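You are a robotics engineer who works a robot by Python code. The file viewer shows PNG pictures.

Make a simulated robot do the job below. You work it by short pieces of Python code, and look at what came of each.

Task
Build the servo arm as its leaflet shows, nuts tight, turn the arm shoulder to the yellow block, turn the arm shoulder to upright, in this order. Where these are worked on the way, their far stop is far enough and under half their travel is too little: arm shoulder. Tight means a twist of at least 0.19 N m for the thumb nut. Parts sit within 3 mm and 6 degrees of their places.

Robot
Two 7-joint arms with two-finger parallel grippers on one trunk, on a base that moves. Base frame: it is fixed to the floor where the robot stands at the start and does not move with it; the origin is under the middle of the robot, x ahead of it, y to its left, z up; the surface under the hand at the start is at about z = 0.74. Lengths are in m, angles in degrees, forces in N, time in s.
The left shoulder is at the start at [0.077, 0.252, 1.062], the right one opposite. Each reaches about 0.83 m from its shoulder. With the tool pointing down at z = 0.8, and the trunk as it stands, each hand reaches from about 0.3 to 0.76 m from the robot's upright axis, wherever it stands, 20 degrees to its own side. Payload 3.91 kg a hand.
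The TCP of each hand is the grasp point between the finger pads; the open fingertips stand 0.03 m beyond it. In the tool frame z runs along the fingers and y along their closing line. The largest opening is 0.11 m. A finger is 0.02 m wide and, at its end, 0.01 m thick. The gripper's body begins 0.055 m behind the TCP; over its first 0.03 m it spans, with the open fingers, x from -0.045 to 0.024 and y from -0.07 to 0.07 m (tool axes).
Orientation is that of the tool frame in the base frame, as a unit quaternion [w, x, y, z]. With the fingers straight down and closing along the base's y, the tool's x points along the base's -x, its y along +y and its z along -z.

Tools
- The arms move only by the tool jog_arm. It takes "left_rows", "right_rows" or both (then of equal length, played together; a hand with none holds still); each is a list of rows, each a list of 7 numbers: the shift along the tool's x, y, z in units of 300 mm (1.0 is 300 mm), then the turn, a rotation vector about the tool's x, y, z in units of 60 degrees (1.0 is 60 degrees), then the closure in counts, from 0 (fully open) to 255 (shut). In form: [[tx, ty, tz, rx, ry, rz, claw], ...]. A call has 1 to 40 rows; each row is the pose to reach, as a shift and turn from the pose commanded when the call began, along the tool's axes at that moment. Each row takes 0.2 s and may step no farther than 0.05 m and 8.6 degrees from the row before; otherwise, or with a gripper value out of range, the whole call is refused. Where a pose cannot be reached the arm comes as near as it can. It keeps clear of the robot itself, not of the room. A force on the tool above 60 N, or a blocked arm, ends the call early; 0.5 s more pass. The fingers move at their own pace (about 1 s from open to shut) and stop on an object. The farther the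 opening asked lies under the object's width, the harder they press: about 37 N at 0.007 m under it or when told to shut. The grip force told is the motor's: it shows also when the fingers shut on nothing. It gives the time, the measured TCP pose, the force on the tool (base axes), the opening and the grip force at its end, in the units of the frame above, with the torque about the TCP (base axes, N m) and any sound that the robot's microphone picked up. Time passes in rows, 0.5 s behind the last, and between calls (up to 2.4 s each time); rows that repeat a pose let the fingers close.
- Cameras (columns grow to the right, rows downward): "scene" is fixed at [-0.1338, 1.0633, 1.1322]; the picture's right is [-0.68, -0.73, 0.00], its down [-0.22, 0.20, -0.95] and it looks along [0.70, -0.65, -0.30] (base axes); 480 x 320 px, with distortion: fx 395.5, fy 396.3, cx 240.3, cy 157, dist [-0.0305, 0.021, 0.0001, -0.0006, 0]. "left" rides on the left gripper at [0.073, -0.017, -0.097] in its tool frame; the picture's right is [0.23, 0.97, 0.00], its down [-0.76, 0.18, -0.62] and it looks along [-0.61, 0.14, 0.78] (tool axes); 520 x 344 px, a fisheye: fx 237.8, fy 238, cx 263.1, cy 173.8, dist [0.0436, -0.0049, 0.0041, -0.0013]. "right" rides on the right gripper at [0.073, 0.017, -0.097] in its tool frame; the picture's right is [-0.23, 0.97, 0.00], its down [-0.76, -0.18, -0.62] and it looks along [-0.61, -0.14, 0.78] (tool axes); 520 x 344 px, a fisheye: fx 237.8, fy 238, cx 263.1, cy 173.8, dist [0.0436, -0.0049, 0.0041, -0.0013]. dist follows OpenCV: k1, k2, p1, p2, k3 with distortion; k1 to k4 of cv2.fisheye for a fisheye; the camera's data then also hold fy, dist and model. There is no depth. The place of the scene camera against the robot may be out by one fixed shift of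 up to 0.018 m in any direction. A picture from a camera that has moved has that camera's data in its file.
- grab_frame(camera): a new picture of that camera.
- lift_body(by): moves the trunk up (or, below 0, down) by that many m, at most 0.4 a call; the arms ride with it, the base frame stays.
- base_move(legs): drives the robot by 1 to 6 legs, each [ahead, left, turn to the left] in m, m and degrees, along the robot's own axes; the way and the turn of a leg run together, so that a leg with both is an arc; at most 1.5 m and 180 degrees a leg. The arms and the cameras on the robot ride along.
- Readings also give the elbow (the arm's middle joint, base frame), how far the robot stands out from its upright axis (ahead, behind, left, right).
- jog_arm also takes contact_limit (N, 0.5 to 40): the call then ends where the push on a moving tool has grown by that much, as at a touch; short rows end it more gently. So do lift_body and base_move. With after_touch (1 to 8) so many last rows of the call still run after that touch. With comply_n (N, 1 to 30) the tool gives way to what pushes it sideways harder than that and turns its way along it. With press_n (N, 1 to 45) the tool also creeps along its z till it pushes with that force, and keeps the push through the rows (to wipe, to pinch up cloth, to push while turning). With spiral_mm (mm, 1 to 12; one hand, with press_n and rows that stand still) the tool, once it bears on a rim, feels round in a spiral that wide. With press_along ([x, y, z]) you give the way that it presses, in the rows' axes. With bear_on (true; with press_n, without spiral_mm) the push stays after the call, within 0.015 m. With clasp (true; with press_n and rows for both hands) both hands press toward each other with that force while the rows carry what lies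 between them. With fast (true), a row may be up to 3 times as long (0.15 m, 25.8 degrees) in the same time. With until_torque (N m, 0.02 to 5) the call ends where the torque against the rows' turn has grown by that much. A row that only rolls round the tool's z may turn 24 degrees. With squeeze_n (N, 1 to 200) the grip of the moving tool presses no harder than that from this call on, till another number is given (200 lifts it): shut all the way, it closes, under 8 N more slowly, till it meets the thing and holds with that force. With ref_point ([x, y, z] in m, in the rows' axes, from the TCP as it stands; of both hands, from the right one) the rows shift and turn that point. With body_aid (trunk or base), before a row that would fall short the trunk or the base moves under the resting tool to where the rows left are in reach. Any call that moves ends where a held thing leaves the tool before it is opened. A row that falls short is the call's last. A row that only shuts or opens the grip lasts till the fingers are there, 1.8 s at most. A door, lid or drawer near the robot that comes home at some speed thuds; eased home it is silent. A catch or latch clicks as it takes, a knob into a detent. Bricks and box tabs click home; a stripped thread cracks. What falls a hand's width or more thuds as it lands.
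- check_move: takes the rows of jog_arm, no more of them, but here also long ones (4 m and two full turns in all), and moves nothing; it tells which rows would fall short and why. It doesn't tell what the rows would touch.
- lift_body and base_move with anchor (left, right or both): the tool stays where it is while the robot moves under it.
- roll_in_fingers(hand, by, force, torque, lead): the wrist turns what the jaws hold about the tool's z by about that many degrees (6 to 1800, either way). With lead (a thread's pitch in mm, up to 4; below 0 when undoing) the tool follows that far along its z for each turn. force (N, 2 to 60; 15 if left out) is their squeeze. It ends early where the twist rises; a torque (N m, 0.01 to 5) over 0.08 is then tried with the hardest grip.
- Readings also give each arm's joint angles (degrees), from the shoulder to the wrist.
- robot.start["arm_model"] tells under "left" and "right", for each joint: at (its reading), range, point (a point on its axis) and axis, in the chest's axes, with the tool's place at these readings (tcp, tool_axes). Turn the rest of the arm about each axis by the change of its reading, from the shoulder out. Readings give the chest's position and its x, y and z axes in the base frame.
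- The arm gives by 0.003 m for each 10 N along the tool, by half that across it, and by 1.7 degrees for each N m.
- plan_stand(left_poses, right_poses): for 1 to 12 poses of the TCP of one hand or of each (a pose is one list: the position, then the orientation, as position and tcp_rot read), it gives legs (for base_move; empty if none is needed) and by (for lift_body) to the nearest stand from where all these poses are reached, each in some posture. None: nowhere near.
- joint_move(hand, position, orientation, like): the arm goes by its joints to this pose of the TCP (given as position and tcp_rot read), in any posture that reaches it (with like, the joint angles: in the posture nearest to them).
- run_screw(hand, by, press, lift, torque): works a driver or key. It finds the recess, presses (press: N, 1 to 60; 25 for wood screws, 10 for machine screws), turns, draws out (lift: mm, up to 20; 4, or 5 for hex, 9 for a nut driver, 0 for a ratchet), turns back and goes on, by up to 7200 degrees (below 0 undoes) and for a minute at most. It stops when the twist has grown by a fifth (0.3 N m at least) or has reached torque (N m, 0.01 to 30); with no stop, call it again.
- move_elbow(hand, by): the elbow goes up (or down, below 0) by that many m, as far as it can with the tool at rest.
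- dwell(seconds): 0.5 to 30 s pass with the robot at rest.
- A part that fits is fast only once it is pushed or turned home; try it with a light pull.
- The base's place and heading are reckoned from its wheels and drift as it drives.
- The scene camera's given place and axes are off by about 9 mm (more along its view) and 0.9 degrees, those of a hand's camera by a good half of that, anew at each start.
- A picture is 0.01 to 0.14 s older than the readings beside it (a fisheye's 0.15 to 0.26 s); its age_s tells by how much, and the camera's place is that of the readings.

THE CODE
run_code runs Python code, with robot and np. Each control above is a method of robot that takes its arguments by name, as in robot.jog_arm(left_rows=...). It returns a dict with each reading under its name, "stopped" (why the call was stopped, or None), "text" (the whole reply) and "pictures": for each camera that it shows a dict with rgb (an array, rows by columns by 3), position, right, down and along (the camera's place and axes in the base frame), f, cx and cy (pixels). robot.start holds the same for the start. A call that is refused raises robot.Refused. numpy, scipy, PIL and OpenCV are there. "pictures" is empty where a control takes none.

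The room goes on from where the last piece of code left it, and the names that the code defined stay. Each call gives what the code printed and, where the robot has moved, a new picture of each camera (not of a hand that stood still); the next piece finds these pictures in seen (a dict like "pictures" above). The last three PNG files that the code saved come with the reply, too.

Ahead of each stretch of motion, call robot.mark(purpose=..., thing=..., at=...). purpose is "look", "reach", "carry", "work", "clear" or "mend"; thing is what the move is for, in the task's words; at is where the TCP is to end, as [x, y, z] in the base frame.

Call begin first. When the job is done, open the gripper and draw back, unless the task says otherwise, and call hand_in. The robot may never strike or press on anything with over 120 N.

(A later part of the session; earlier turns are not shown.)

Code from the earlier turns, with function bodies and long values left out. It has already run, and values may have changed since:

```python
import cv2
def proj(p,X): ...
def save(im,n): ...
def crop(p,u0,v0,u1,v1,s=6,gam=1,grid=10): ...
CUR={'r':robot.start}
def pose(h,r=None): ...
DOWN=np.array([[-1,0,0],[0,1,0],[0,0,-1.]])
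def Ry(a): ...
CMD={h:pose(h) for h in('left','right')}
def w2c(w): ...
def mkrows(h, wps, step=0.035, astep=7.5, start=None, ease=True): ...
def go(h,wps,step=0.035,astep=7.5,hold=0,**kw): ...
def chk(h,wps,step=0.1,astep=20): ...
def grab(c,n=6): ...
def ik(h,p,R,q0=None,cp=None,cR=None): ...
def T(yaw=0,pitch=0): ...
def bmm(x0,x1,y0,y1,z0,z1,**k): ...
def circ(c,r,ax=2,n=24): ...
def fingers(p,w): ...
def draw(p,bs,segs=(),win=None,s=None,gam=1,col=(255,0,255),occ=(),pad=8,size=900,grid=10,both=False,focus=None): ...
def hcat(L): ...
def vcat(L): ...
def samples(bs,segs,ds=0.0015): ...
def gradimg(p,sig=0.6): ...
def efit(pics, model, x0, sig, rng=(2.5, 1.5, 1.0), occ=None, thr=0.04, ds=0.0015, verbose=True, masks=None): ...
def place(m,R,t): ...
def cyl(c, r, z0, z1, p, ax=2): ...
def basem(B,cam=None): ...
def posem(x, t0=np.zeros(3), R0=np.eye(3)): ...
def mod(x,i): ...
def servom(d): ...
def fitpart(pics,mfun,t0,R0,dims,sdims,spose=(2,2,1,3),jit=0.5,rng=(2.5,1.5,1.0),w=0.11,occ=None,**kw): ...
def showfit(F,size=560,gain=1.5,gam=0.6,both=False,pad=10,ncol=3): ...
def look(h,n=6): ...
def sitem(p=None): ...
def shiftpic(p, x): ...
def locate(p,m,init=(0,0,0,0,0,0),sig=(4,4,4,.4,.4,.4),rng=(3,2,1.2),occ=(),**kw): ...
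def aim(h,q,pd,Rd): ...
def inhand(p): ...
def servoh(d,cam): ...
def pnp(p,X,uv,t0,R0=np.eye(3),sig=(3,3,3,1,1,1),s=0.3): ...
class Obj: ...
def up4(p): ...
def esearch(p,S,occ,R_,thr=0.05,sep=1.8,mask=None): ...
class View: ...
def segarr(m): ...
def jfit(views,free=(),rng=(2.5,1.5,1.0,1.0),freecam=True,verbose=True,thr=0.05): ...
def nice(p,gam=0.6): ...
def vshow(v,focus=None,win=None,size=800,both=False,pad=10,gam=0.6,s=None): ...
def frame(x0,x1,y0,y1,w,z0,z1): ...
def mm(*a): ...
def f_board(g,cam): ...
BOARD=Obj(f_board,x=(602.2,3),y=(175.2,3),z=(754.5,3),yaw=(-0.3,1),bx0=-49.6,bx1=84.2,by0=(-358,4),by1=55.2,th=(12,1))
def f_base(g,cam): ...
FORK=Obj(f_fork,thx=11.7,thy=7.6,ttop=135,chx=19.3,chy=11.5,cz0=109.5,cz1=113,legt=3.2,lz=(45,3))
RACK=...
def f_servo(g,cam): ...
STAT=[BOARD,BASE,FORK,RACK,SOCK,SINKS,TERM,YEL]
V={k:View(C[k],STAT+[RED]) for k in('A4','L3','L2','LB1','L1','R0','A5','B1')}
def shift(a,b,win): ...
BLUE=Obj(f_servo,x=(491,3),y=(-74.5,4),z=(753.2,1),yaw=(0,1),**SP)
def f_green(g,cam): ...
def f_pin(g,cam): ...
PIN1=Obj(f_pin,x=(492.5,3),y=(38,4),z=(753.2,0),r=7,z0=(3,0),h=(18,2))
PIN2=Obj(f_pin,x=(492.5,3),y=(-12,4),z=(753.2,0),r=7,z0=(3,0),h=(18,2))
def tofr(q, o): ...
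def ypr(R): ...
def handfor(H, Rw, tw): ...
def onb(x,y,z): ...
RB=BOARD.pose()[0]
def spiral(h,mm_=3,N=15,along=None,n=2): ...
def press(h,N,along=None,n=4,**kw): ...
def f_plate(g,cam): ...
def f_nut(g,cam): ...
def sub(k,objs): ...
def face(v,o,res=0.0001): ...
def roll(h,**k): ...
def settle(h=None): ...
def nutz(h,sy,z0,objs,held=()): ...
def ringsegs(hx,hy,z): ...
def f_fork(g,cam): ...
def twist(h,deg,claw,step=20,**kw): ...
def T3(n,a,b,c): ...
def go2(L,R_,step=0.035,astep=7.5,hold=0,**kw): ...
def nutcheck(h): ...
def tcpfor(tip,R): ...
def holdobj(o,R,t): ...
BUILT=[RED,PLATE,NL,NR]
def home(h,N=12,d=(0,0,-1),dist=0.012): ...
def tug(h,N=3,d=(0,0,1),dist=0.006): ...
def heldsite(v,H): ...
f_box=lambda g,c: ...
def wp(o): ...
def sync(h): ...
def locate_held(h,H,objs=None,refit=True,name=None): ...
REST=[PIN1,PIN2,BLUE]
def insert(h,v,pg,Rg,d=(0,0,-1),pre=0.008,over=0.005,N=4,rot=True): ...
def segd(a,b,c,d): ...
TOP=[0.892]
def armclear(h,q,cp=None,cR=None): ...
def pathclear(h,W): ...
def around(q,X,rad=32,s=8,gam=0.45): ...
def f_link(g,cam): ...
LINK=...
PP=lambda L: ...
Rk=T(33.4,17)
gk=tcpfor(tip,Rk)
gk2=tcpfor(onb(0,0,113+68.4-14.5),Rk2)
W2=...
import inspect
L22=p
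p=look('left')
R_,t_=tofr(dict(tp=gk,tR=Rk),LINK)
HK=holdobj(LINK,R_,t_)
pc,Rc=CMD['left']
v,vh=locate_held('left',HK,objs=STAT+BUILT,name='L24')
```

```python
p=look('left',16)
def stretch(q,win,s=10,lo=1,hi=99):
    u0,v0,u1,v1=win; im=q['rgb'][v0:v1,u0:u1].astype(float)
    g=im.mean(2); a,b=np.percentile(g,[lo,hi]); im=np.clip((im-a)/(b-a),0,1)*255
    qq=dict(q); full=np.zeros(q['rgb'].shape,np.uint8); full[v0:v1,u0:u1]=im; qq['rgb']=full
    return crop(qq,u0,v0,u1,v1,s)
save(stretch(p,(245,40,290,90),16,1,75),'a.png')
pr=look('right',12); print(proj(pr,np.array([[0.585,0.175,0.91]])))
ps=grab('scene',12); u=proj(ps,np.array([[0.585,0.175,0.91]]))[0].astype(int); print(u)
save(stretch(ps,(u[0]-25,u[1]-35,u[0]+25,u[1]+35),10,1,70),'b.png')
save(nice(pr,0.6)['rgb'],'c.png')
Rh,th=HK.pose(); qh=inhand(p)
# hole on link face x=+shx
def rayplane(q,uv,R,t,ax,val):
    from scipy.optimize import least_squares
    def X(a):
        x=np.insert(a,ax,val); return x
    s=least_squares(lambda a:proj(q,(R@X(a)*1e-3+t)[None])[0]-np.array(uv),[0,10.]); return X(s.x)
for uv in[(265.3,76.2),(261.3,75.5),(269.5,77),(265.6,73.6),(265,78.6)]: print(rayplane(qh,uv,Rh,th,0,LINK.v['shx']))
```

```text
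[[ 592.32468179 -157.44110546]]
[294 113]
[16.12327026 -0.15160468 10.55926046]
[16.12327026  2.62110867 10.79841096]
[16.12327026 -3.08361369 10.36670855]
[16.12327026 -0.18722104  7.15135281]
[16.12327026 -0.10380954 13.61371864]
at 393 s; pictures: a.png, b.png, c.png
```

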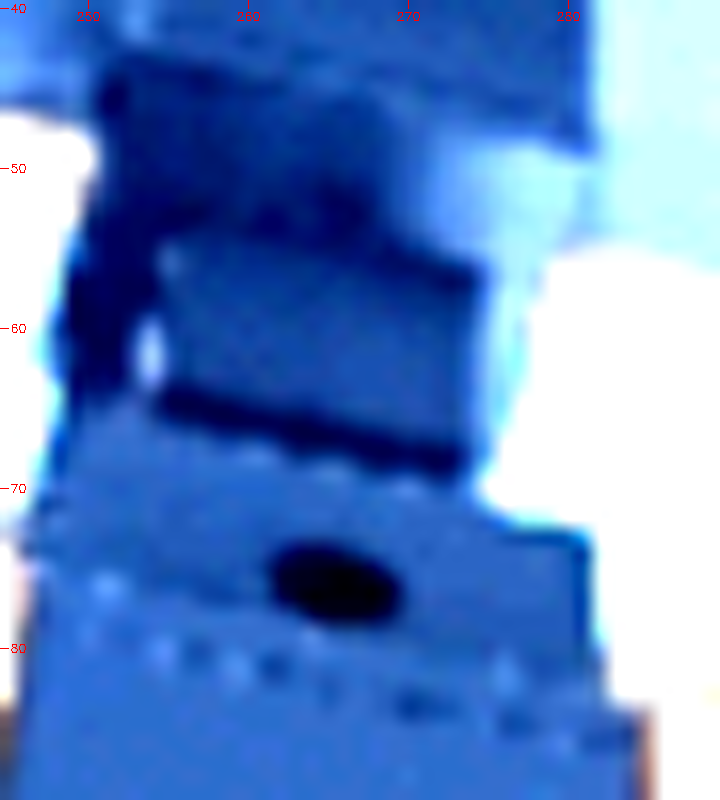

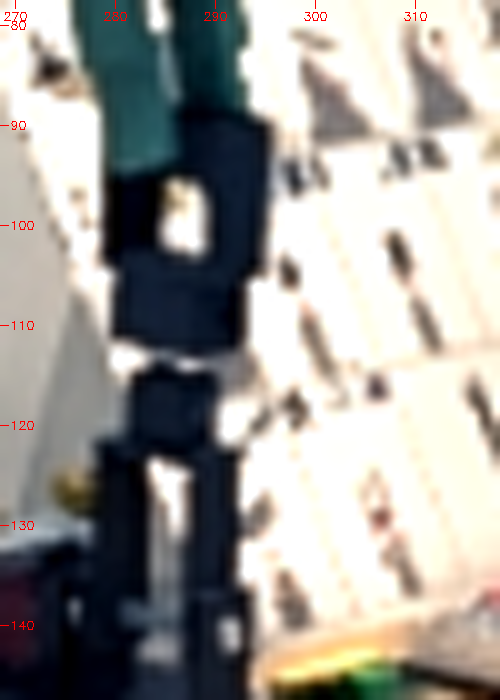

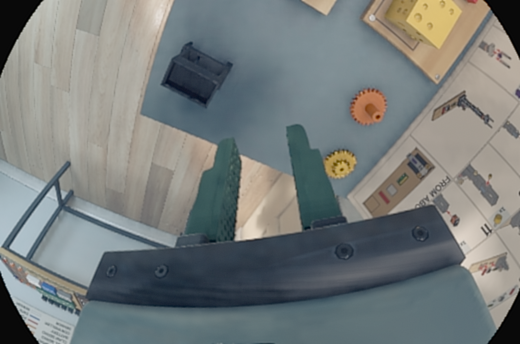

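```python
acc=[]
for i in range(80):
    r_=robot.grab_frame(camera='scene'); acc.append(r_['pictures']['scene']['rgb'][85:150,270:305].astype(float))
A=np.mean(acc,0); g=A.mean(2)
np.set_printoptions(linewidth=250)
print(np.round(g[5:45,6:28]).astype(int))
im=np.clip((g-8)/(45-8),0,1)*255
save(cv2.resize(im.astype(np.uint8),None,fx=14,fy=14,interpolation=cv2.INTER_CUBIC),'a.png')
```

```text
[[151 155 149  52  34  39  39  41  42  41  24   9  11  11  16  19  17  15  21  37  88 134]
 [150 154 160  56  35  40  41  42  44  42  27  11  14  15  16  20  21  21  18  22  74 116]
 [150 154 161  57  36  41  42  43  47  43  31  14  13  15  17  21  21  21  19  22  72 115]
 [150 153 160  55  36  41  43  45  50  42  30  14  13  15  17  20  20  20  19  24  76 102]
 [150 154 153  47  39  46  47  39  34  24  16  12  14  16  18  20  21  21  20  26  79  66]
 [151 154 151  43  19  26  20  13  12  11  27  19  19  16  19  21  21  21  19  27  84  70]
 [126 130 135  38   3   7   6   5   5  38  96  73  65  23  17  20  19  21  19  31  93  93]
 [ 91 108 148  45   3   7   8   6   3  36  95 113 120  50  17  19  21  21  19  34  88 116]
 [117 120 151  46   3   7   8   6   8  45  78 107 128  71  20  18  21  21  18  41 108 142]
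 [144 114 130  39   2   6   6   4  10  61 117 125 136  78  22  18  21  20  17  45 121 151]
 [155  97 107  33   2   6   6   4  20  89 148 147 149  74  20  18  20  20  17  46 122 149]
 [158 150 136  41   2   6   6   3  21  92 149 147 151  73  18  17  20  19  18  55 133 149]
 [154 161 127  36   2   7  10   9  17  62 107 119 143  74  20  18  20  19  19  63 141 146]
 [141 159 109  31   9  17  19  20  19  23  38  48  69  39  16  18  19  17  18  64 125 102]
 [114 160 115  67  24  20  23  23  22  20  24  24  28  20  17  19  19  16  15  63 107  57]
 [124 159 142 137  65  22  20  22  23  23  23  22  22  20  21  20  17  16  49  80 121  51]
 [113 141 133 129  56  20  21  22  22  20  20  18  19  18  18  19  15  45 155 159 148  76]
 [ 87 106 128 123  40  17  22  22  23  22  21  21  17  14  13  13   7  45 160 157 153 138]
 [ 75  82 115 122  37  18  22  22  23  22  22  22  18  16  15  13   9  46 164 155 151 152]
 [ 74  75 104 117  34  19  23  23  23  22  22  22  19  17  14   7   8  46 163 154 150 152]
 [ 76  75  92 107  31  17  21  22  23  22  23  22  18  18  15  10   9  46 161 153 149 151]
 [ 76  75  79  93  35  26  22  19  21  22  22  22  19  18  17  15  11  50 150 152 148 150]
 [ 76  76  75  87  99  93  66  35  23  24  23  21  16  17  17  17  21  67 136 150 148 149]
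 [ 76  76  73  79 152 161 134  98  64  58  48  41  29  30  37  46  54  68 103 146 148 148]
 [ 75  76  74  75 139 159 120  84  32  27  54 100  89  64  62  63  67  63  78 130 147 148]
 [ 77  77  76  72  94 109  42  21  10   8  14  28  24  18  36  63  67  64  75 115 147 149]
 [ 77  77  76  74  82  80  22  14  18  17  15  12  13  12  25  58  68  70  93 101 134 139]
 [ 78  77  76  74  76  56  19  17  20  20  20  16  17  19  29  72  93 100 110 107 118 103]
 [ 78  77  76  76  77  54  19  18  19  19  19  16  19  25  49 113 129 133 127  97 104  66]
 [ 77  77  77  77  77  50  20  19  19  19  19  18  24  25  60 142 138 138 117  67  99 103]
 [ 76  77  78  79  75  48  19  18  20  20  20  18  18  21  61 152 141 130  65  74 120 137]
 [ 76  77  69  57  52  33  13  14  16  17  18  16  13  14  60 149 136 108  91 112 138 133]
 [ 77  78  45  21  22  20  15  13  10   9  11  11  12  17  36  77  85  90 144 148 148 145]
 [ 78  80  48  12  11  18  17  16  39  22  15  12  19  25  22  22  28  79 156 154 152 150]
 [ 76  74  47  12   7   9   5  35 125  88  65  35  19  20  21  17  34 120 159 153 151 151]
 [ 75  59  29  10  11  10   5  32 124 160 155  99  34  20  22  17  35 127 157 153 151 151]
 [ 64  53  31  13  13  12   7  21  95 156 155  76  22  20  22  17  38 138 159 152 153 151]
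 [ 34  32  19  11  13  12   8  14  70 133 159  76  21  20  22  17  40 140 142 102 136 152]
 [ 31  31  17  12  13  12  10  14  59  88 164  81  22  20  22  18  39 129  86  74 117 152]
 [ 41  29  14  13  13  12  10  16  62  76 144  78  23  20  21  19  24  79  65  69 109 148]]
at 393 s; pictures: a.png
```

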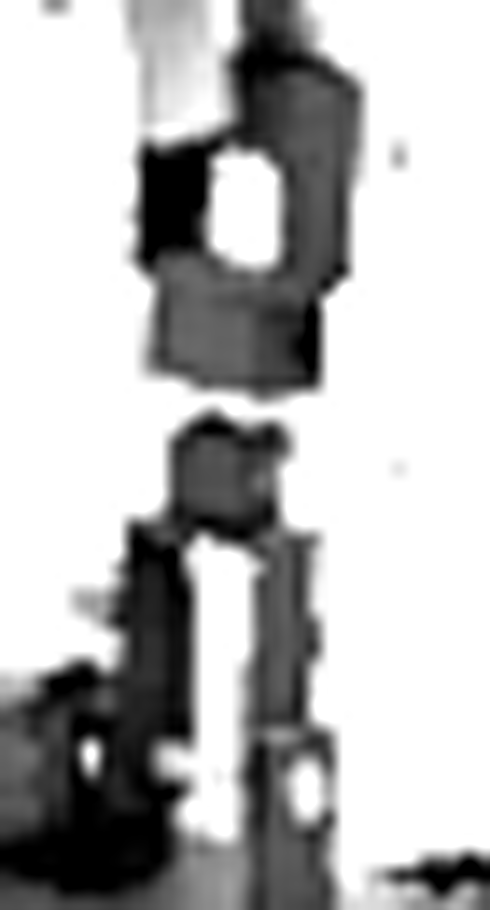

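```python
pg,Rg=handfor(HK,RB,onb(0,0,113)); print(pg,ypr(Rg@DOWN))
r=insert('left',v,pg,Rg,pre=0.026,over=0.004,N=5)
```

```text
[0.60949962 0.17427858 0.95025892] [179.95 -17.49  -0.12]
t 396.2 stopped: stopped in row 12 (left hand): the force on the tool changed by as much as was asked; the commanded pose now lies on the row's line, as far along as the tool got | p [0.6102 0.1735 0.9513] z [-0.302  0.003 -0.953] y [ 0.005 -1.    -0.005] F [0.8, -1.3, -1.0] M [-0.09, -0.02, -0.03] w 0.0258 gf 35.9 q [128.9, 21.2, -88.0, 84.3, 111.9, -102.8, -113.7]
   > left joints allow a turn about the tool's z of: [60.0, -310.0]
   > heard: snap
   > stopped in row 12 (left hand): the force on the tool changed by as much as was asked; the commanded pose now lies on the row's line, as far along as the tool got
from goal mm [-0.7 -0.2  2.2]
at 396 s; pictures: scene, left
```

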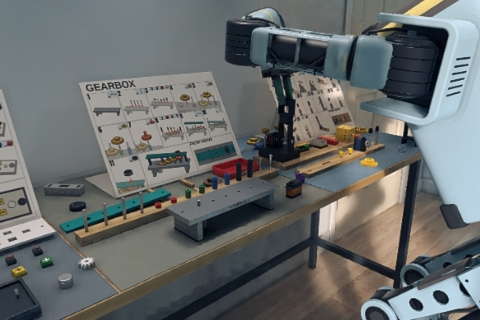

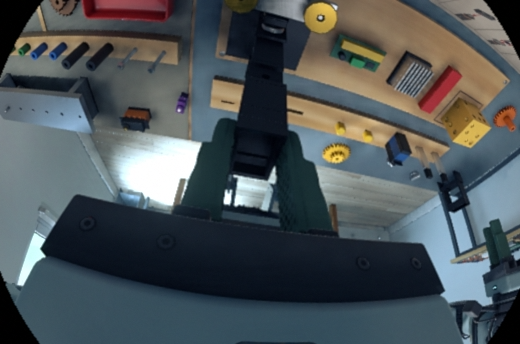

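```python
robot.mark(purpose='work',thing='upper arm link',at=[float(a) for a in pg])
r=home('left',12)
r=tug('left',3+12*0,dist=0.008) if False else r
print(CMD['left'][0],pose('left')[0])
```

```text
t 397.4 stopped: stopped in row 4 (left hand): the force on the tool changed by as much as was asked; the commanded pose now lies on the row's line, as far along as the tool got | p [0.6102 0.1735 0.9513] z [-0.302  0.003 -0.953] y [ 0.005 -1.    -0.005] F [1.7, 0.4, -0.1] M [-0.06, -0.03, 0.01] w 0.0258 gf 36.2 q [128.6, 21.2, -87.7, 84.2, 111.6, -103.0, -113.7]
   > left joints allow a turn about the tool's z of: [60.0, -310.0]
   > stopped in row 4 (left hand): the force on the tool changed by as much as was asked; the commanded pose now lies on the row's line, as far along as the tool got
moved mm [0. 0. 0.]
[0.6102 0.1735 0.9513] [0.6102 0.1735 0.9513]
at 397 s; pictures: scene
```

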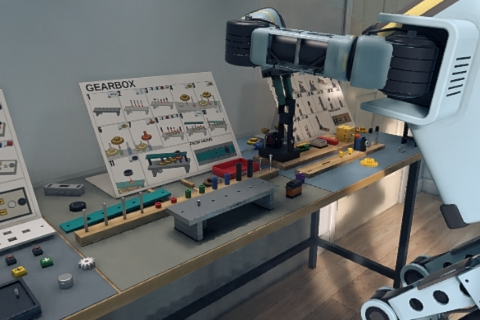

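```python
r=tug('left',3)
v,vh=locate_held('left',HK,objs=STAT+BUILT,name='L25'); heldsite(v,HK)
save(vshow(v,focus=[HK,FORK],both=True,pad=25),'b.png')
```

```text
t 398.4 stopped: stopped in row 2 (left hand): the force on the tool changed by as much as was asked; the commanded pose now lies on the row's line, as far along as the tool got | p [0.6102 0.1736 0.9513] z [-0.302  0.003 -0.953] y [ 0.005 -1.    -0.005] F [1.2, -2.3, 0.9] M [-0.08, 0.02, -0.04] w 0.0258 gf 36.4 q [128.5, 21.3, -87.5, 84.4, 111.5, -103.1, -113.6]
   > left joints allow a turn about the tool's z of: [60.0, -310.0]
   > stopped in row 2 (left hand): the force on the tool changed by as much as was asked; the commanded pose now lies on the row's line, as far along as the tool got
moved mm [0.  0.1 0. ]
   x=-16.47(0.1) y=-0.20(0.1) z=-80.79(0.2) yaw=179.92(0.2) pitch=-17.38(0.1) roll=-0.08(0.2)
view 0 [ 0.  0.  0.  0. -0.  0.] sd [0. 0. 0. 0. 0. 0.] n 295 med 0.14
view 0 [-0.47  0.11 -0.17  0.01 -0.15  0.01] sd [0.16 0.13 0.18 0.02 0.04 0.03] n 1186 med 0.15
held part in site [  0.3   0.1 113.9] [0.16 0.11 0.2 ]
at 398 s; pictures: scene, b.png
```

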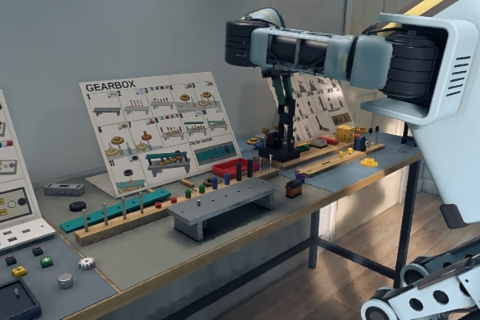

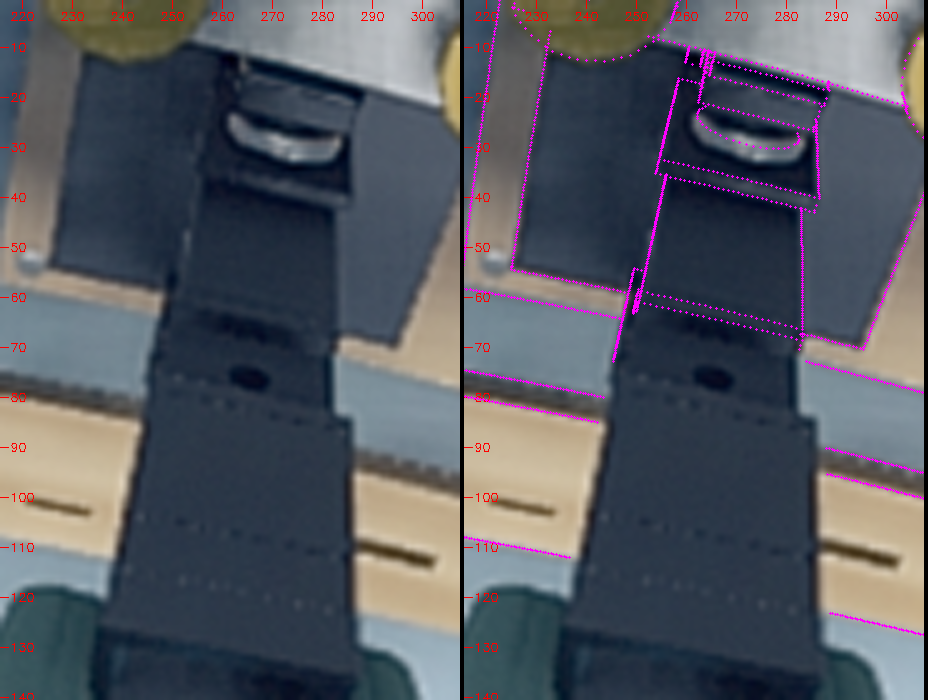

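```python
LINK.parent=BOARD
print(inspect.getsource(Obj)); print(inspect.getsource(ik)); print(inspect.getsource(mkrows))
print(CUR['r']['left_elbow'] if 'left_elbow' in CUR['r'] else [k for k in CUR['r']])
def pinposes(th,pin=PIN1,zc=5.0,off=4.0,zh=124.2,xf=-16.1,z0=3):
    Rp=T(0,-th); base=np.array([pin.v['x'],pin.v['y'],pin.v['z']])*1e-3
    corner=base+np.array([off*np.cos(np.radians(th)),0,zc])*1e-3; tip=corner+Rp[:,0]*0.010; gp=tcpfor(tip,Rp)
    Q=Ry(-90); face=base+[0,0,z0*1e-3]; hole=onb(xf,0,zh)
    return gp,Rp,hole+Q@(gp-face),Q@Rp
for th in(10,15,20,25,30):
    gp,Rp,gi,Ri=pinposes(th); print(th,np.round(gp,4),np.round(gi,4),np.round(Ri[:,2],2))
    Wp=[([0.50,-0.10,0.91],T(-15,-th/2),w2c(0.03)),(gp+[0,0,0.04],Rp,None),(gp,Rp,None),(gp+[0,0,0.04],Rp,None),([0.51,0.12,0.88],T(0,25),None),(gi-[0.035,0,0],Ri,None),(gi,Ri,None)]
    chk('right',Wp)
```

```text
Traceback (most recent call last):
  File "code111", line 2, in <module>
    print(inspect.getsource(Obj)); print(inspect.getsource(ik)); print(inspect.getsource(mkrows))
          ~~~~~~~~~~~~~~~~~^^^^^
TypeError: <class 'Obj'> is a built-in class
at 398 s; pictures: none, as the robot has not moved
```

```python
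print([k for k in CUR['r']])
def pinposes(th,pin=PIN1,zc=5.0,off=4.0,zh=124.2,xf=-16.1,z0=3):
    Rp=T(0,-th); base=np.array([pin.v['x'],pin.v['y'],pin.v['z']])*1e-3
    corner=base+np.array([off*np.cos(np.radians(th)),0,zc])*1e-3; tip=corner+Rp[:,0]*0.010; gp=tcpfor(tip,Rp)
    Q=Ry(-90); face=base+[0,0,z0*1e-3]; hole=onb(xf,0,zh)
    return gp,Rp,hole+Q@(gp-face),Q@Rp
for th in(10,15,20,25,30):
    gp,Rp,gi,Ri=pinposes(th); print(th,np.round(gp,4),np.round(gi,4),np.round(Ri[:,2],2))
    Wp=[([0.50,-0.10,0.91],T(-15,-th/2),w2c(0.03)),(gp+[0,0,0.04],Rp,None),(gp,Rp,None),(gp+[0,0,0.04],Rp,None),([0.51,0.12,0.88],T(0,25),None),(gi-[0.035,0,0],Ri,None),(gi,Ri,None)]
    chk('right',Wp)
```

```text
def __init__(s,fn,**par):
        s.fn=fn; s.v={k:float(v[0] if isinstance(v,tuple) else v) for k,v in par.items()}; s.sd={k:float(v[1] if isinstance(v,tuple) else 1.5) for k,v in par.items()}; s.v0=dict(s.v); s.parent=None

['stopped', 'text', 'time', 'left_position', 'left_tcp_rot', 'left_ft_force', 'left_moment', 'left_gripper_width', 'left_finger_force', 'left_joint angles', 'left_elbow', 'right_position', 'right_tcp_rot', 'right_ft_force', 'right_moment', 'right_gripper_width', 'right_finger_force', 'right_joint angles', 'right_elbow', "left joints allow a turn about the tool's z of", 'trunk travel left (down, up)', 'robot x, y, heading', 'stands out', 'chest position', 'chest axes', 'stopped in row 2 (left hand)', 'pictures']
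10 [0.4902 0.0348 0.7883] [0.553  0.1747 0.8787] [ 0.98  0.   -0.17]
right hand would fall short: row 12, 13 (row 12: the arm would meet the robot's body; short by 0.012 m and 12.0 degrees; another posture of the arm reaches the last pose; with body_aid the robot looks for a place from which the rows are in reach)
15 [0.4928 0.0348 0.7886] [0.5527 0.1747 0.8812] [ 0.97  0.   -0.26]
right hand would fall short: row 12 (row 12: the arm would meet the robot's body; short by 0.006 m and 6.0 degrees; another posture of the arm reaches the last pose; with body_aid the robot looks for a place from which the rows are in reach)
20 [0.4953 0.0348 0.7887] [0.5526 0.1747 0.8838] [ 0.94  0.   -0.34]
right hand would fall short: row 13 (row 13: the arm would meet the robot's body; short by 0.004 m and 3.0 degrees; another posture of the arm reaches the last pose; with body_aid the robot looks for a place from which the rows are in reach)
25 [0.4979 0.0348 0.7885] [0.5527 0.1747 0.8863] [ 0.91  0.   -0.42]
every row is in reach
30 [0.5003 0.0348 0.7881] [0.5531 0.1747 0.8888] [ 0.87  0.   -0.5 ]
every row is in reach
at 398 s; pictures: scene
```

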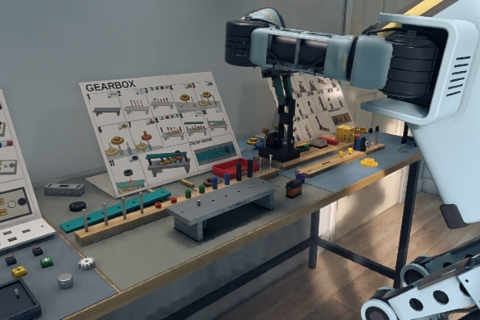

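```python
LINK.set(x=(0.1,.3),y=(0.0,.3),z=(113.6,.5),yaw=(0,.3)); BUILT.append(LINK); TOP[0]=0.94
th=27; gp,Rp,gi,Ri=pinposes(th)
sync('right')
Wp=[([0.50,-0.12,0.905],T(-18,-10),w2c(0.03)),([0.50,0.0,0.85],T(-2,-25),None),(gp+[0,0,0.03],Rp,None,0.025)]
pathclear('right',Wp)
robot.mark(purpose='reach',thing='first yellow pin',at=[float(a) for a in gp])
r=go('right',Wp,hold=2)
p=look('right',10); v=View(p,STAT+BUILT+REST,sig=(1.5,1.5,1.5,.3,.3,.3)); jfit([v],rng=(4,2.5,1.5,1)); V['R8']=v
save(vshow(v,win=(0,0,520,344),size=1100),'a.png'); save(vshow(v,focus=[PIN1,PIN2],both=True,pad=15),'b.png')
```

```text
[ 0.5   -0.12   0.905] [115.  53. -75. 125. -79.  99. -88.] 0.0 [0.472 0.292] [ 0.408 -0.41   1.043]
[0.5  0.   0.85] [108.  29. -81. 108. -76. 100. -97.] 0.0 [0.408 0.137] [ 0.483 -0.297  0.993]
[0.499 0.035 0.818] [106.  22. -83. 102. -78.  99. -99.] 0.0 [0.373 0.089] [ 0.494 -0.259  0.978]
t 401.3 stopped: None | p [0.4992 0.0331 0.8191] z [-0.457  0.002 -0.89 ] y [0.002 1.    0.001] F [0.0, -0.5, -0.3] M [-0.02, 0.02, 0.01] w 0.0303 gf 0.1 q [104.6, 22.0, -82.7, 101.2, -78.8, 98.9, -99.4]
   > right joints allow a turn about the tool's z of: [310.0, -70.0]
view 0 [ 1.06  0.89 -0.28  0.16  0.15 -0.12] sd [0.25 0.22 0.1  0.02 0.08 0.04] n 683 med 0.15
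at 401 s; pictures: scene, right, a.png, b.png
```

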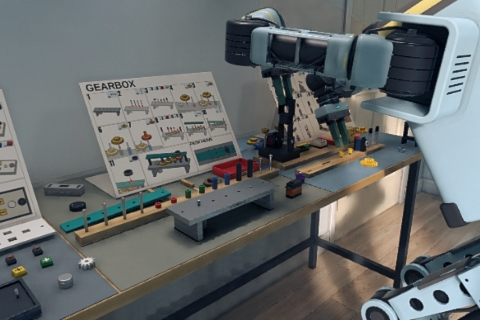

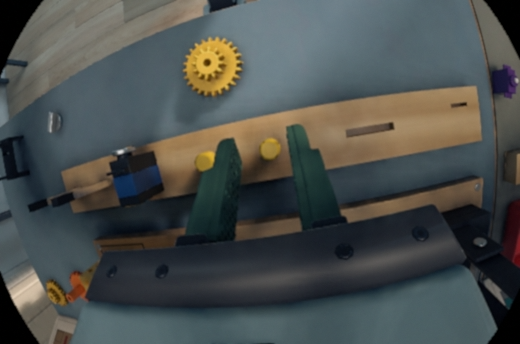

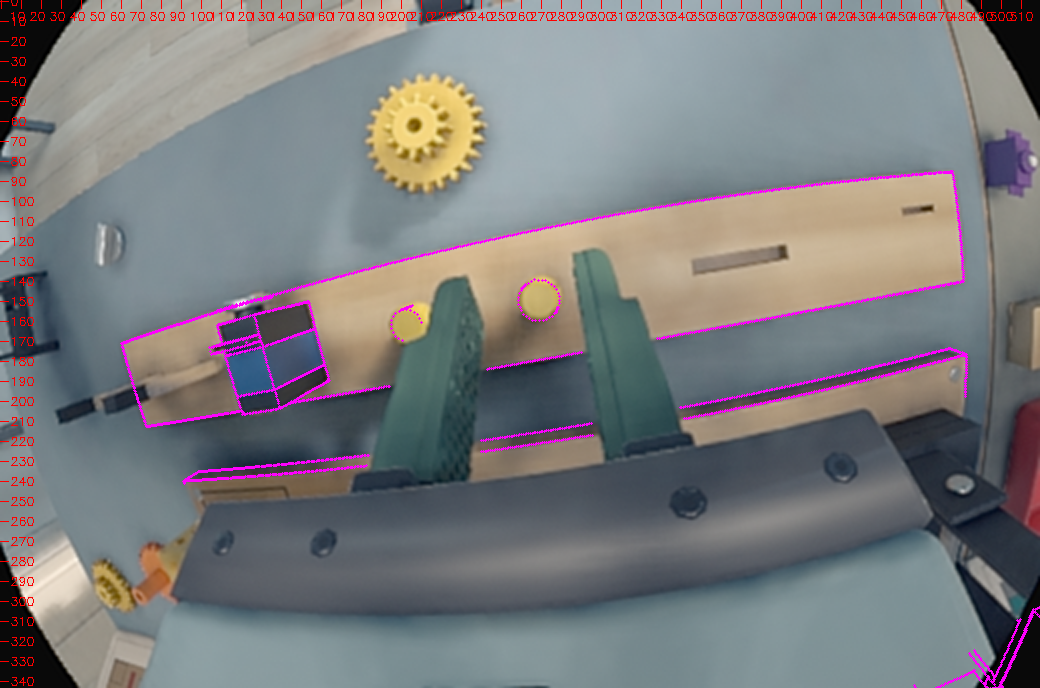

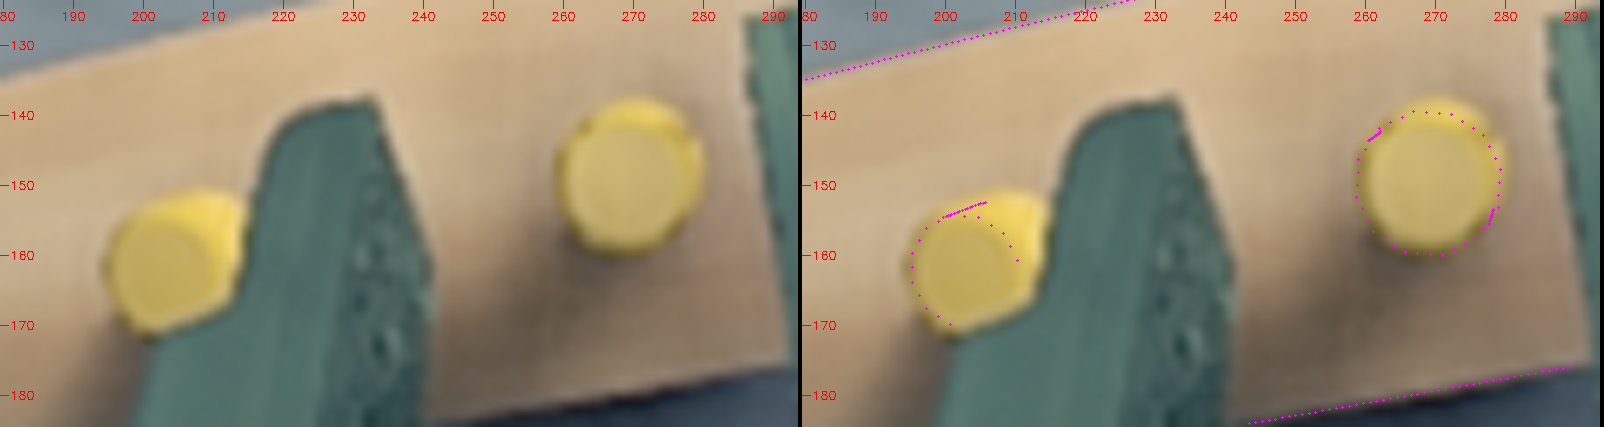

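```python
def f_pin2(g,cam):
    return [bmm(-g.r*.7,g.r*.7,-g.r*.7,g.r*.7,g.z0,g.h,edges=False)],cyl([0,0,0],g.r*1e-3,g.z0*1e-3+.001,g.h*1e-3-.001,cam)+circ(mm(0,0,g.h),(g.r-1)*1e-3,2,12)+circ(mm(0,0,g.z0),g.r*1e-3,2,12)
for P in(PIN1,PIN2): P.fn=f_pin2; P.set(z0=(0,1))
ims=[]
for k,v_ in V.items():
    q=v_.q; X=np.array([[0.491,0.035,0.762]]); u=proj(q,X)[0]; d=X[0]-q['position']
    if 20<u[0]<500 and 20<u[1]<200 and np.linalg.norm(d)<0.33:
        el=np.degrees(np.arcsin(-d[2]/np.linalg.norm(d))); print(k,np.round(u),round(np.linalg.norm(d),3),round(el))
        if el<60 and len(ims)<6: ims.append(cv2.resize(vshow(sub(k,[PIN1,PIN2,RACK]),win=(int(u[0])-16,int(u[1])-16,int(u[0])+16,int(u[1])+16),both=True,size=600),(700,350)))
save(vcat([hcat(ims[i:i+2]) for i in range(0,len(ims)-1,2)]),'a.png')
```

```text
L4 [76. 74.] 0.254 47
L5 [47. 98.] 0.226 40
L7 [41. 96.] 0.221 39
L8 [83. 68.] 0.263 50
L10 [ 45. 157.] 0.245 33
L11 [ 55. 102.] 0.281 41
L14 [150. 182.] 0.195 42
R5 [141. 198.] 0.226 43
R8 [270. 148.] 0.177 83
at 401 s; pictures: a.png
```

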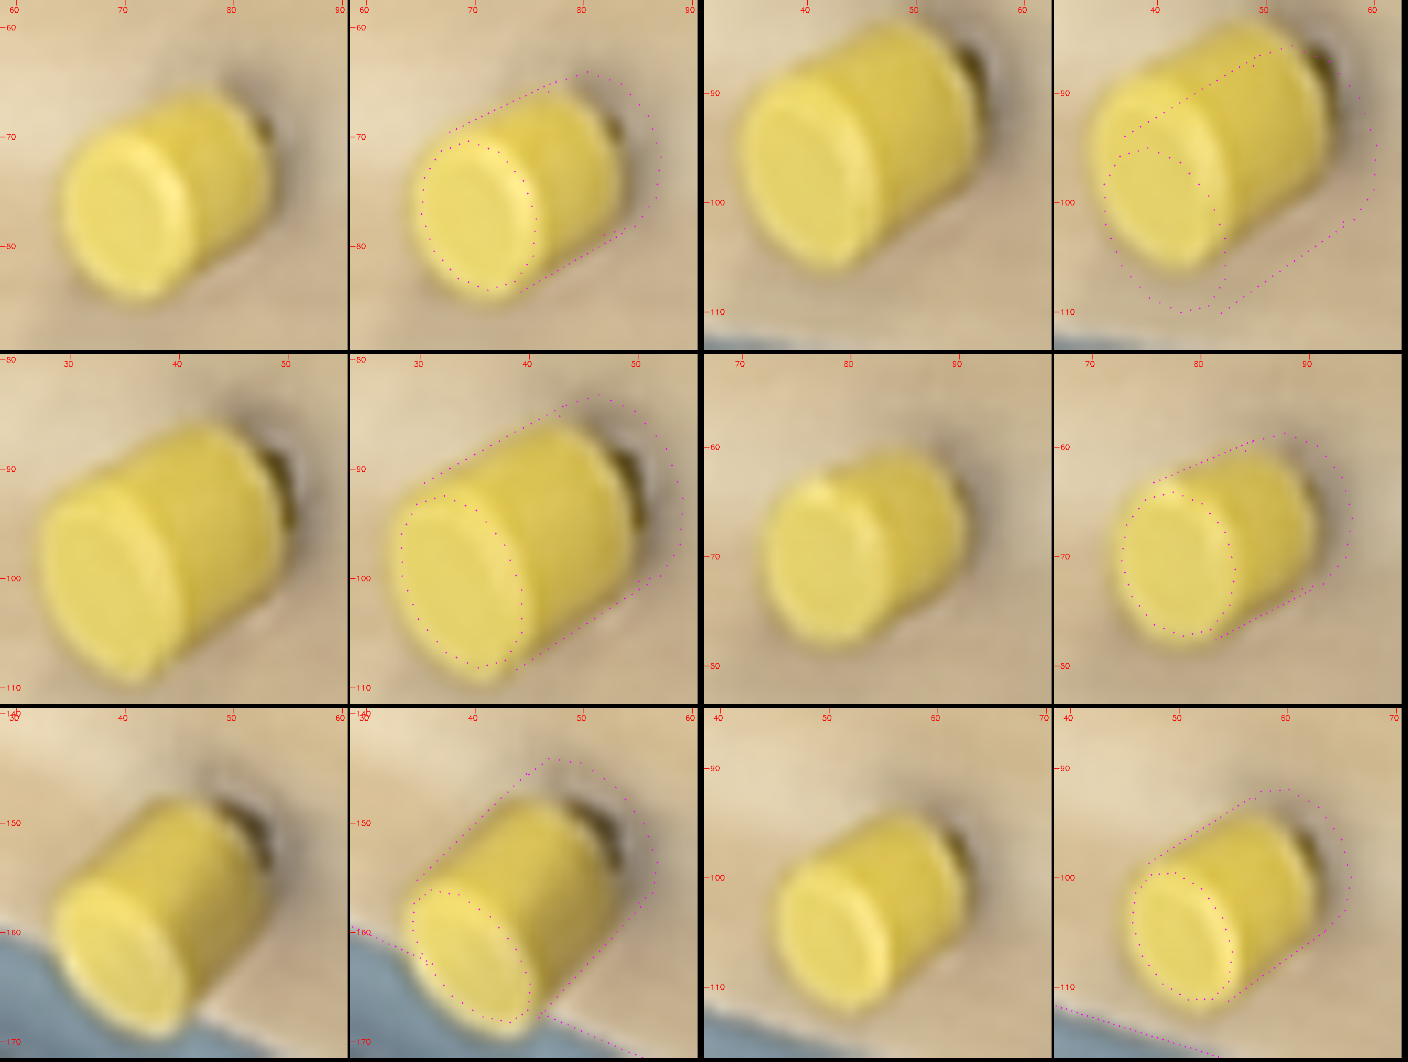

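```python
def f_pin2(g,cam):
    return [bmm(-g.r*.68,g.r*.68,-g.r*.68,g.r*.68,g.z0,g.h-.2,edges=False)],cyl([0,0,0],g.r*1e-3,g.z0*1e-3+.0015,g.h*1e-3-.0015,cam)+circ(mm(0,0,g.h-1),g.r*1e-3,2,16)+circ(mm(0,0,g.z0+1),g.r*1e-3,2,16)
for P in(PIN1,PIN2): P.fn=f_pin2; P.set(z0=(4,2),h=(18,2),r=(7.3,1)); P.sd['x']=P.sd['y']=1
vs=[sub(k,[PIN1,PIN2]) for k in('L4','L7','L8','L10','L11','L14','R5','R8')]
jfit(vs,[PIN1,PIN2],freecam=False,rng=(2,1.5,1,1))
ims=[]
for w in vs:
    u=proj(w.q,np.array([[0.491,0.035,0.762]]))[0]
    ims.append(cv2.resize(vshow(w,win=(int(u[0])-16,int(u[1])-16,int(u[0])+16,int(u[1])+16),both=True,size=600),(600,300)))
save(vcat([hcat(ims[i:i+2]) for i in range(0,len(ims)-1,2)]),'a.png')
```

```text
x=490.83(0.1) y=35.05(0.1) r=7.42(0.1) z0=4.88(0.1) h=18.28(0.1)
   x=490.90(0.1) y=-15.33(0.2) r=7.67(0.1) z0=4.74(0.2) h=17.97(0.2)
view 0 [ 4.27  3.64  5.03 -1.59  0.63 -0.4 ] sd [0. 0. 0. 0. 0. 0.] n 47 med 0.23
view 1 [ 1.01  0.81  0.43  0.04  0.21 -0.11] sd [0. 0. 0. 0. 0. 0.] n 40 med 0.15
view 2 [-0.09  0.33  0.39 -0.04  0.09 -0.09] sd [0. 0. 0. 0. 0. 0.] n 35 med 0.22
view 3 [ 0.74  0.38 -1.61  0.09 -0.19  0.03] sd [0. 0. 0. 0. 0. 0.] n 46 med 0.39
view 4 [ 0.31  1.51 -1.32 -0.08 -0.   -0.23] sd [0. 0. 0. 0. 0. 0.] n 41 med 0.14
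view 5 [ 0.23  1.33 -0.8   0.03  0.   -0.05] sd [0. 0. 0. 0. 0. 0.] n 31 med 0.18
view 6 [-0.68 -0.28 -0.71  0.11 -0.15 -0.11] sd [0. 0. 0. 0. 0. 0.] n 27 med 0.42
view 7 [ 1.06  0.89 -0.28  0.16  0.15 -0.12] sd [0. 0. 0. 0. 0. 0.] n 24 med 0.3
at 401 s; pictures: a.png
```

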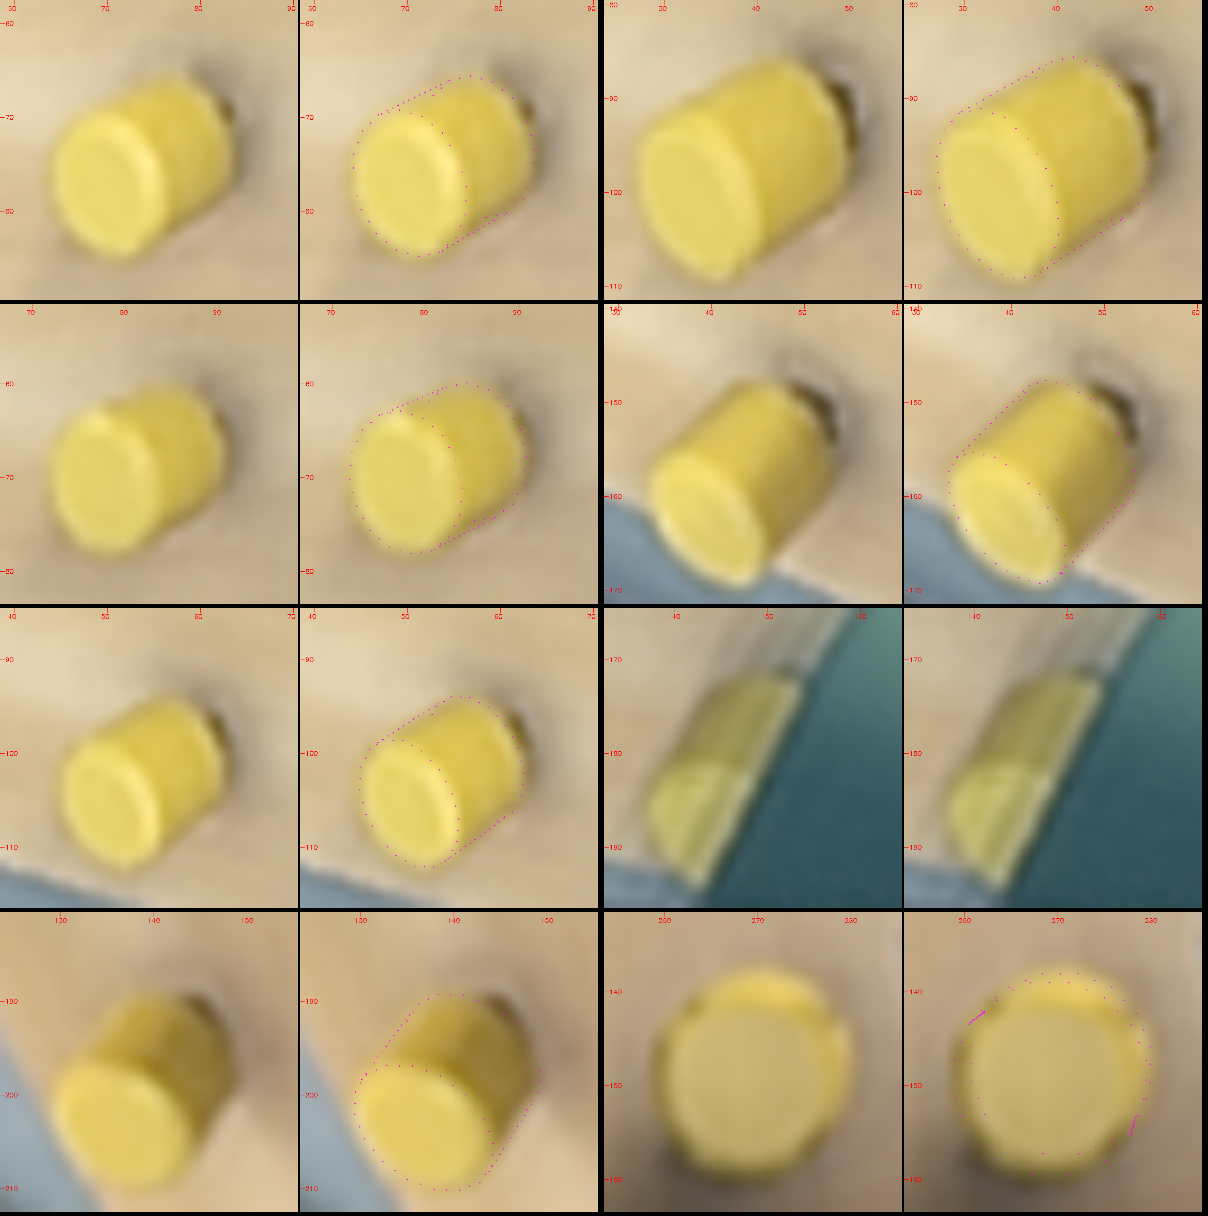

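```python
gp,Rp,gi,Ri=pinposes(th,zc=5.5,off=3.8,z0=4.7)
v=V['R8']; pc,Rc=aim('right',v.q,gp,Rp); print(gp,pc)
r=go('right',[(pc+[0,0,0.01],Rc,None,0.02),(pc,Rc,w2c(0.025),0.01)],hold=2)
p=look('right',8); v=View(p,STAT+BUILT+REST,sig=(1.5,1.5,1.5,.3,.3,.3)); jfit([v],rng=(3,2,1.5,1)); V['R9']=v
print('err mm',np.round((v.q['tp']-gp)*1e3,1),ypr(Rp.T@v.q['tR']))
save(vshow(v,focus=[PIN1],both=True,pad=35),'b.png')
```

```text
[0.49837714 0.03504788 0.78890089] [0.49818342 0.03611311 0.79003079]
t 402.2 stopped: None | p [0.4979 0.0354 0.7881] z [-0.451  0.006 -0.892] y [0.001 1.    0.006] F [0.1, -0.5, 0.4] M [0.0, -0.01, 0.01] w 0.0255 gf 0.1 q [102.1, 21.8, -84.3, 100.0, -82.1, 96.7, -101.3]
   > right joints allow a turn about the tool's z of: [310.0, -70.0]
view 0 [-0.14 -0.11  0.07  0.18  0.04 -0.05] sd [0.18 0.13 0.08 0.02 0.07 0.03] n 663 med 0.13
err mm [ 0.2 -0.4 -0.6] [-0.17 -0.22 -0.23]
at 402 s; pictures: scene, right, b.png
```

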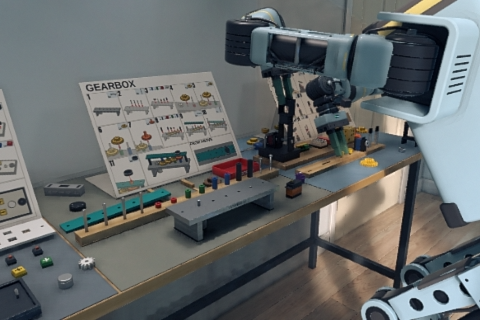

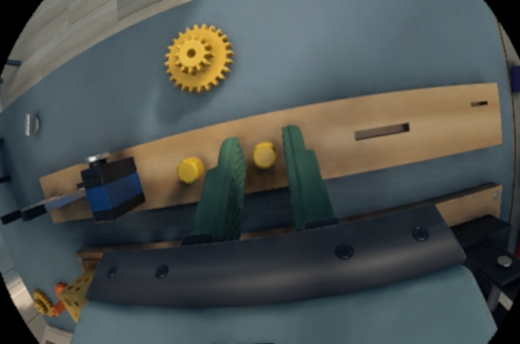

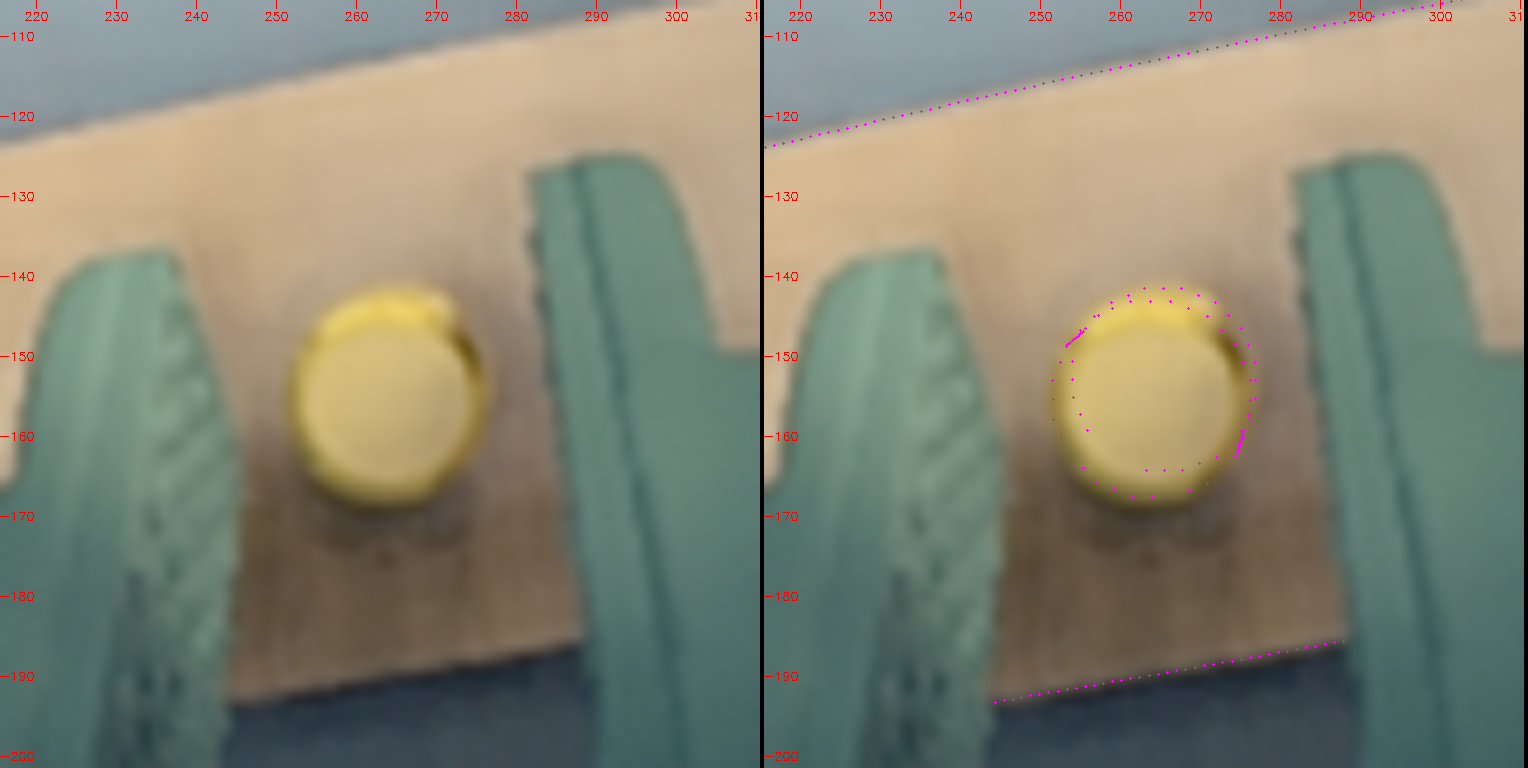

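```python
pc,Rc=CMD['right']
r=go('right',[(pc,Rc,255)],squeeze_n=12)
r=go('right',[(pc,Rc,255)],squeeze_n=35,hold=1)
p=look('right',8); v=View(p,STAT+BUILT+[PIN2,BLUE],sig=(1.5,1.5,1.5,.3,.3,.3)); jfit([v],rng=(3,2,1.5,1)); V['R10']=v
R_,t_=tofr(v.q,PIN1); HP=holdobj(PIN1,R_,t_); print(HP.v)
vh=View(inhand(p),[HP]); save(vshow(vh,focus=[HP],both=True,pad=25),'b.png')
```

```text
t 403.6 stopped: None | p [0.4979 0.0357 0.7885] z [-0.448  0.001 -0.894] y [-0.001  1.     0.002] F [-0.2, -0.3, 1.3] M [-0.02, 0.02, -0.02] w 0.014 gf 11.0 q [102.2, 21.7, -84.4, 100.1, -82.3, 96.8, -101.0]
   > right joints allow a turn about the tool's z of: [310.0, -70.0]
t 404.1 stopped: None | p [0.4982 0.0356 0.7885] z [-0.448  0.001 -0.894] y [-0.001  1.     0.002] F [0.2, 0.2, 0.4] M [0.02, 0.03, 0.02] w 0.0133 gf 37.0 q [102.2, 21.7, -84.3, 100.0, -82.2, 96.8, -101.1]
   > right joints allow a turn about the tool's z of: [310.0, -70.0]
view 0 [-1.34 -1.34 -2.46  0.13 -0.11 -0.07] sd [0.17 0.16 0.08 0.02 0.07 0.03] n 654 med 0.13
{'x': 8.181427283869118, 'y': -0.1471756355456555, 'z': -34.84147772362188, 'r': 7.424813612818191, 'z0': 4.877945866724758, 'h': 18.281339942503546, 'yaw': -0.03, 'pitch': -26.49, 'roll': -0.11}
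at 404 s; pictures: scene, right, b.png
```

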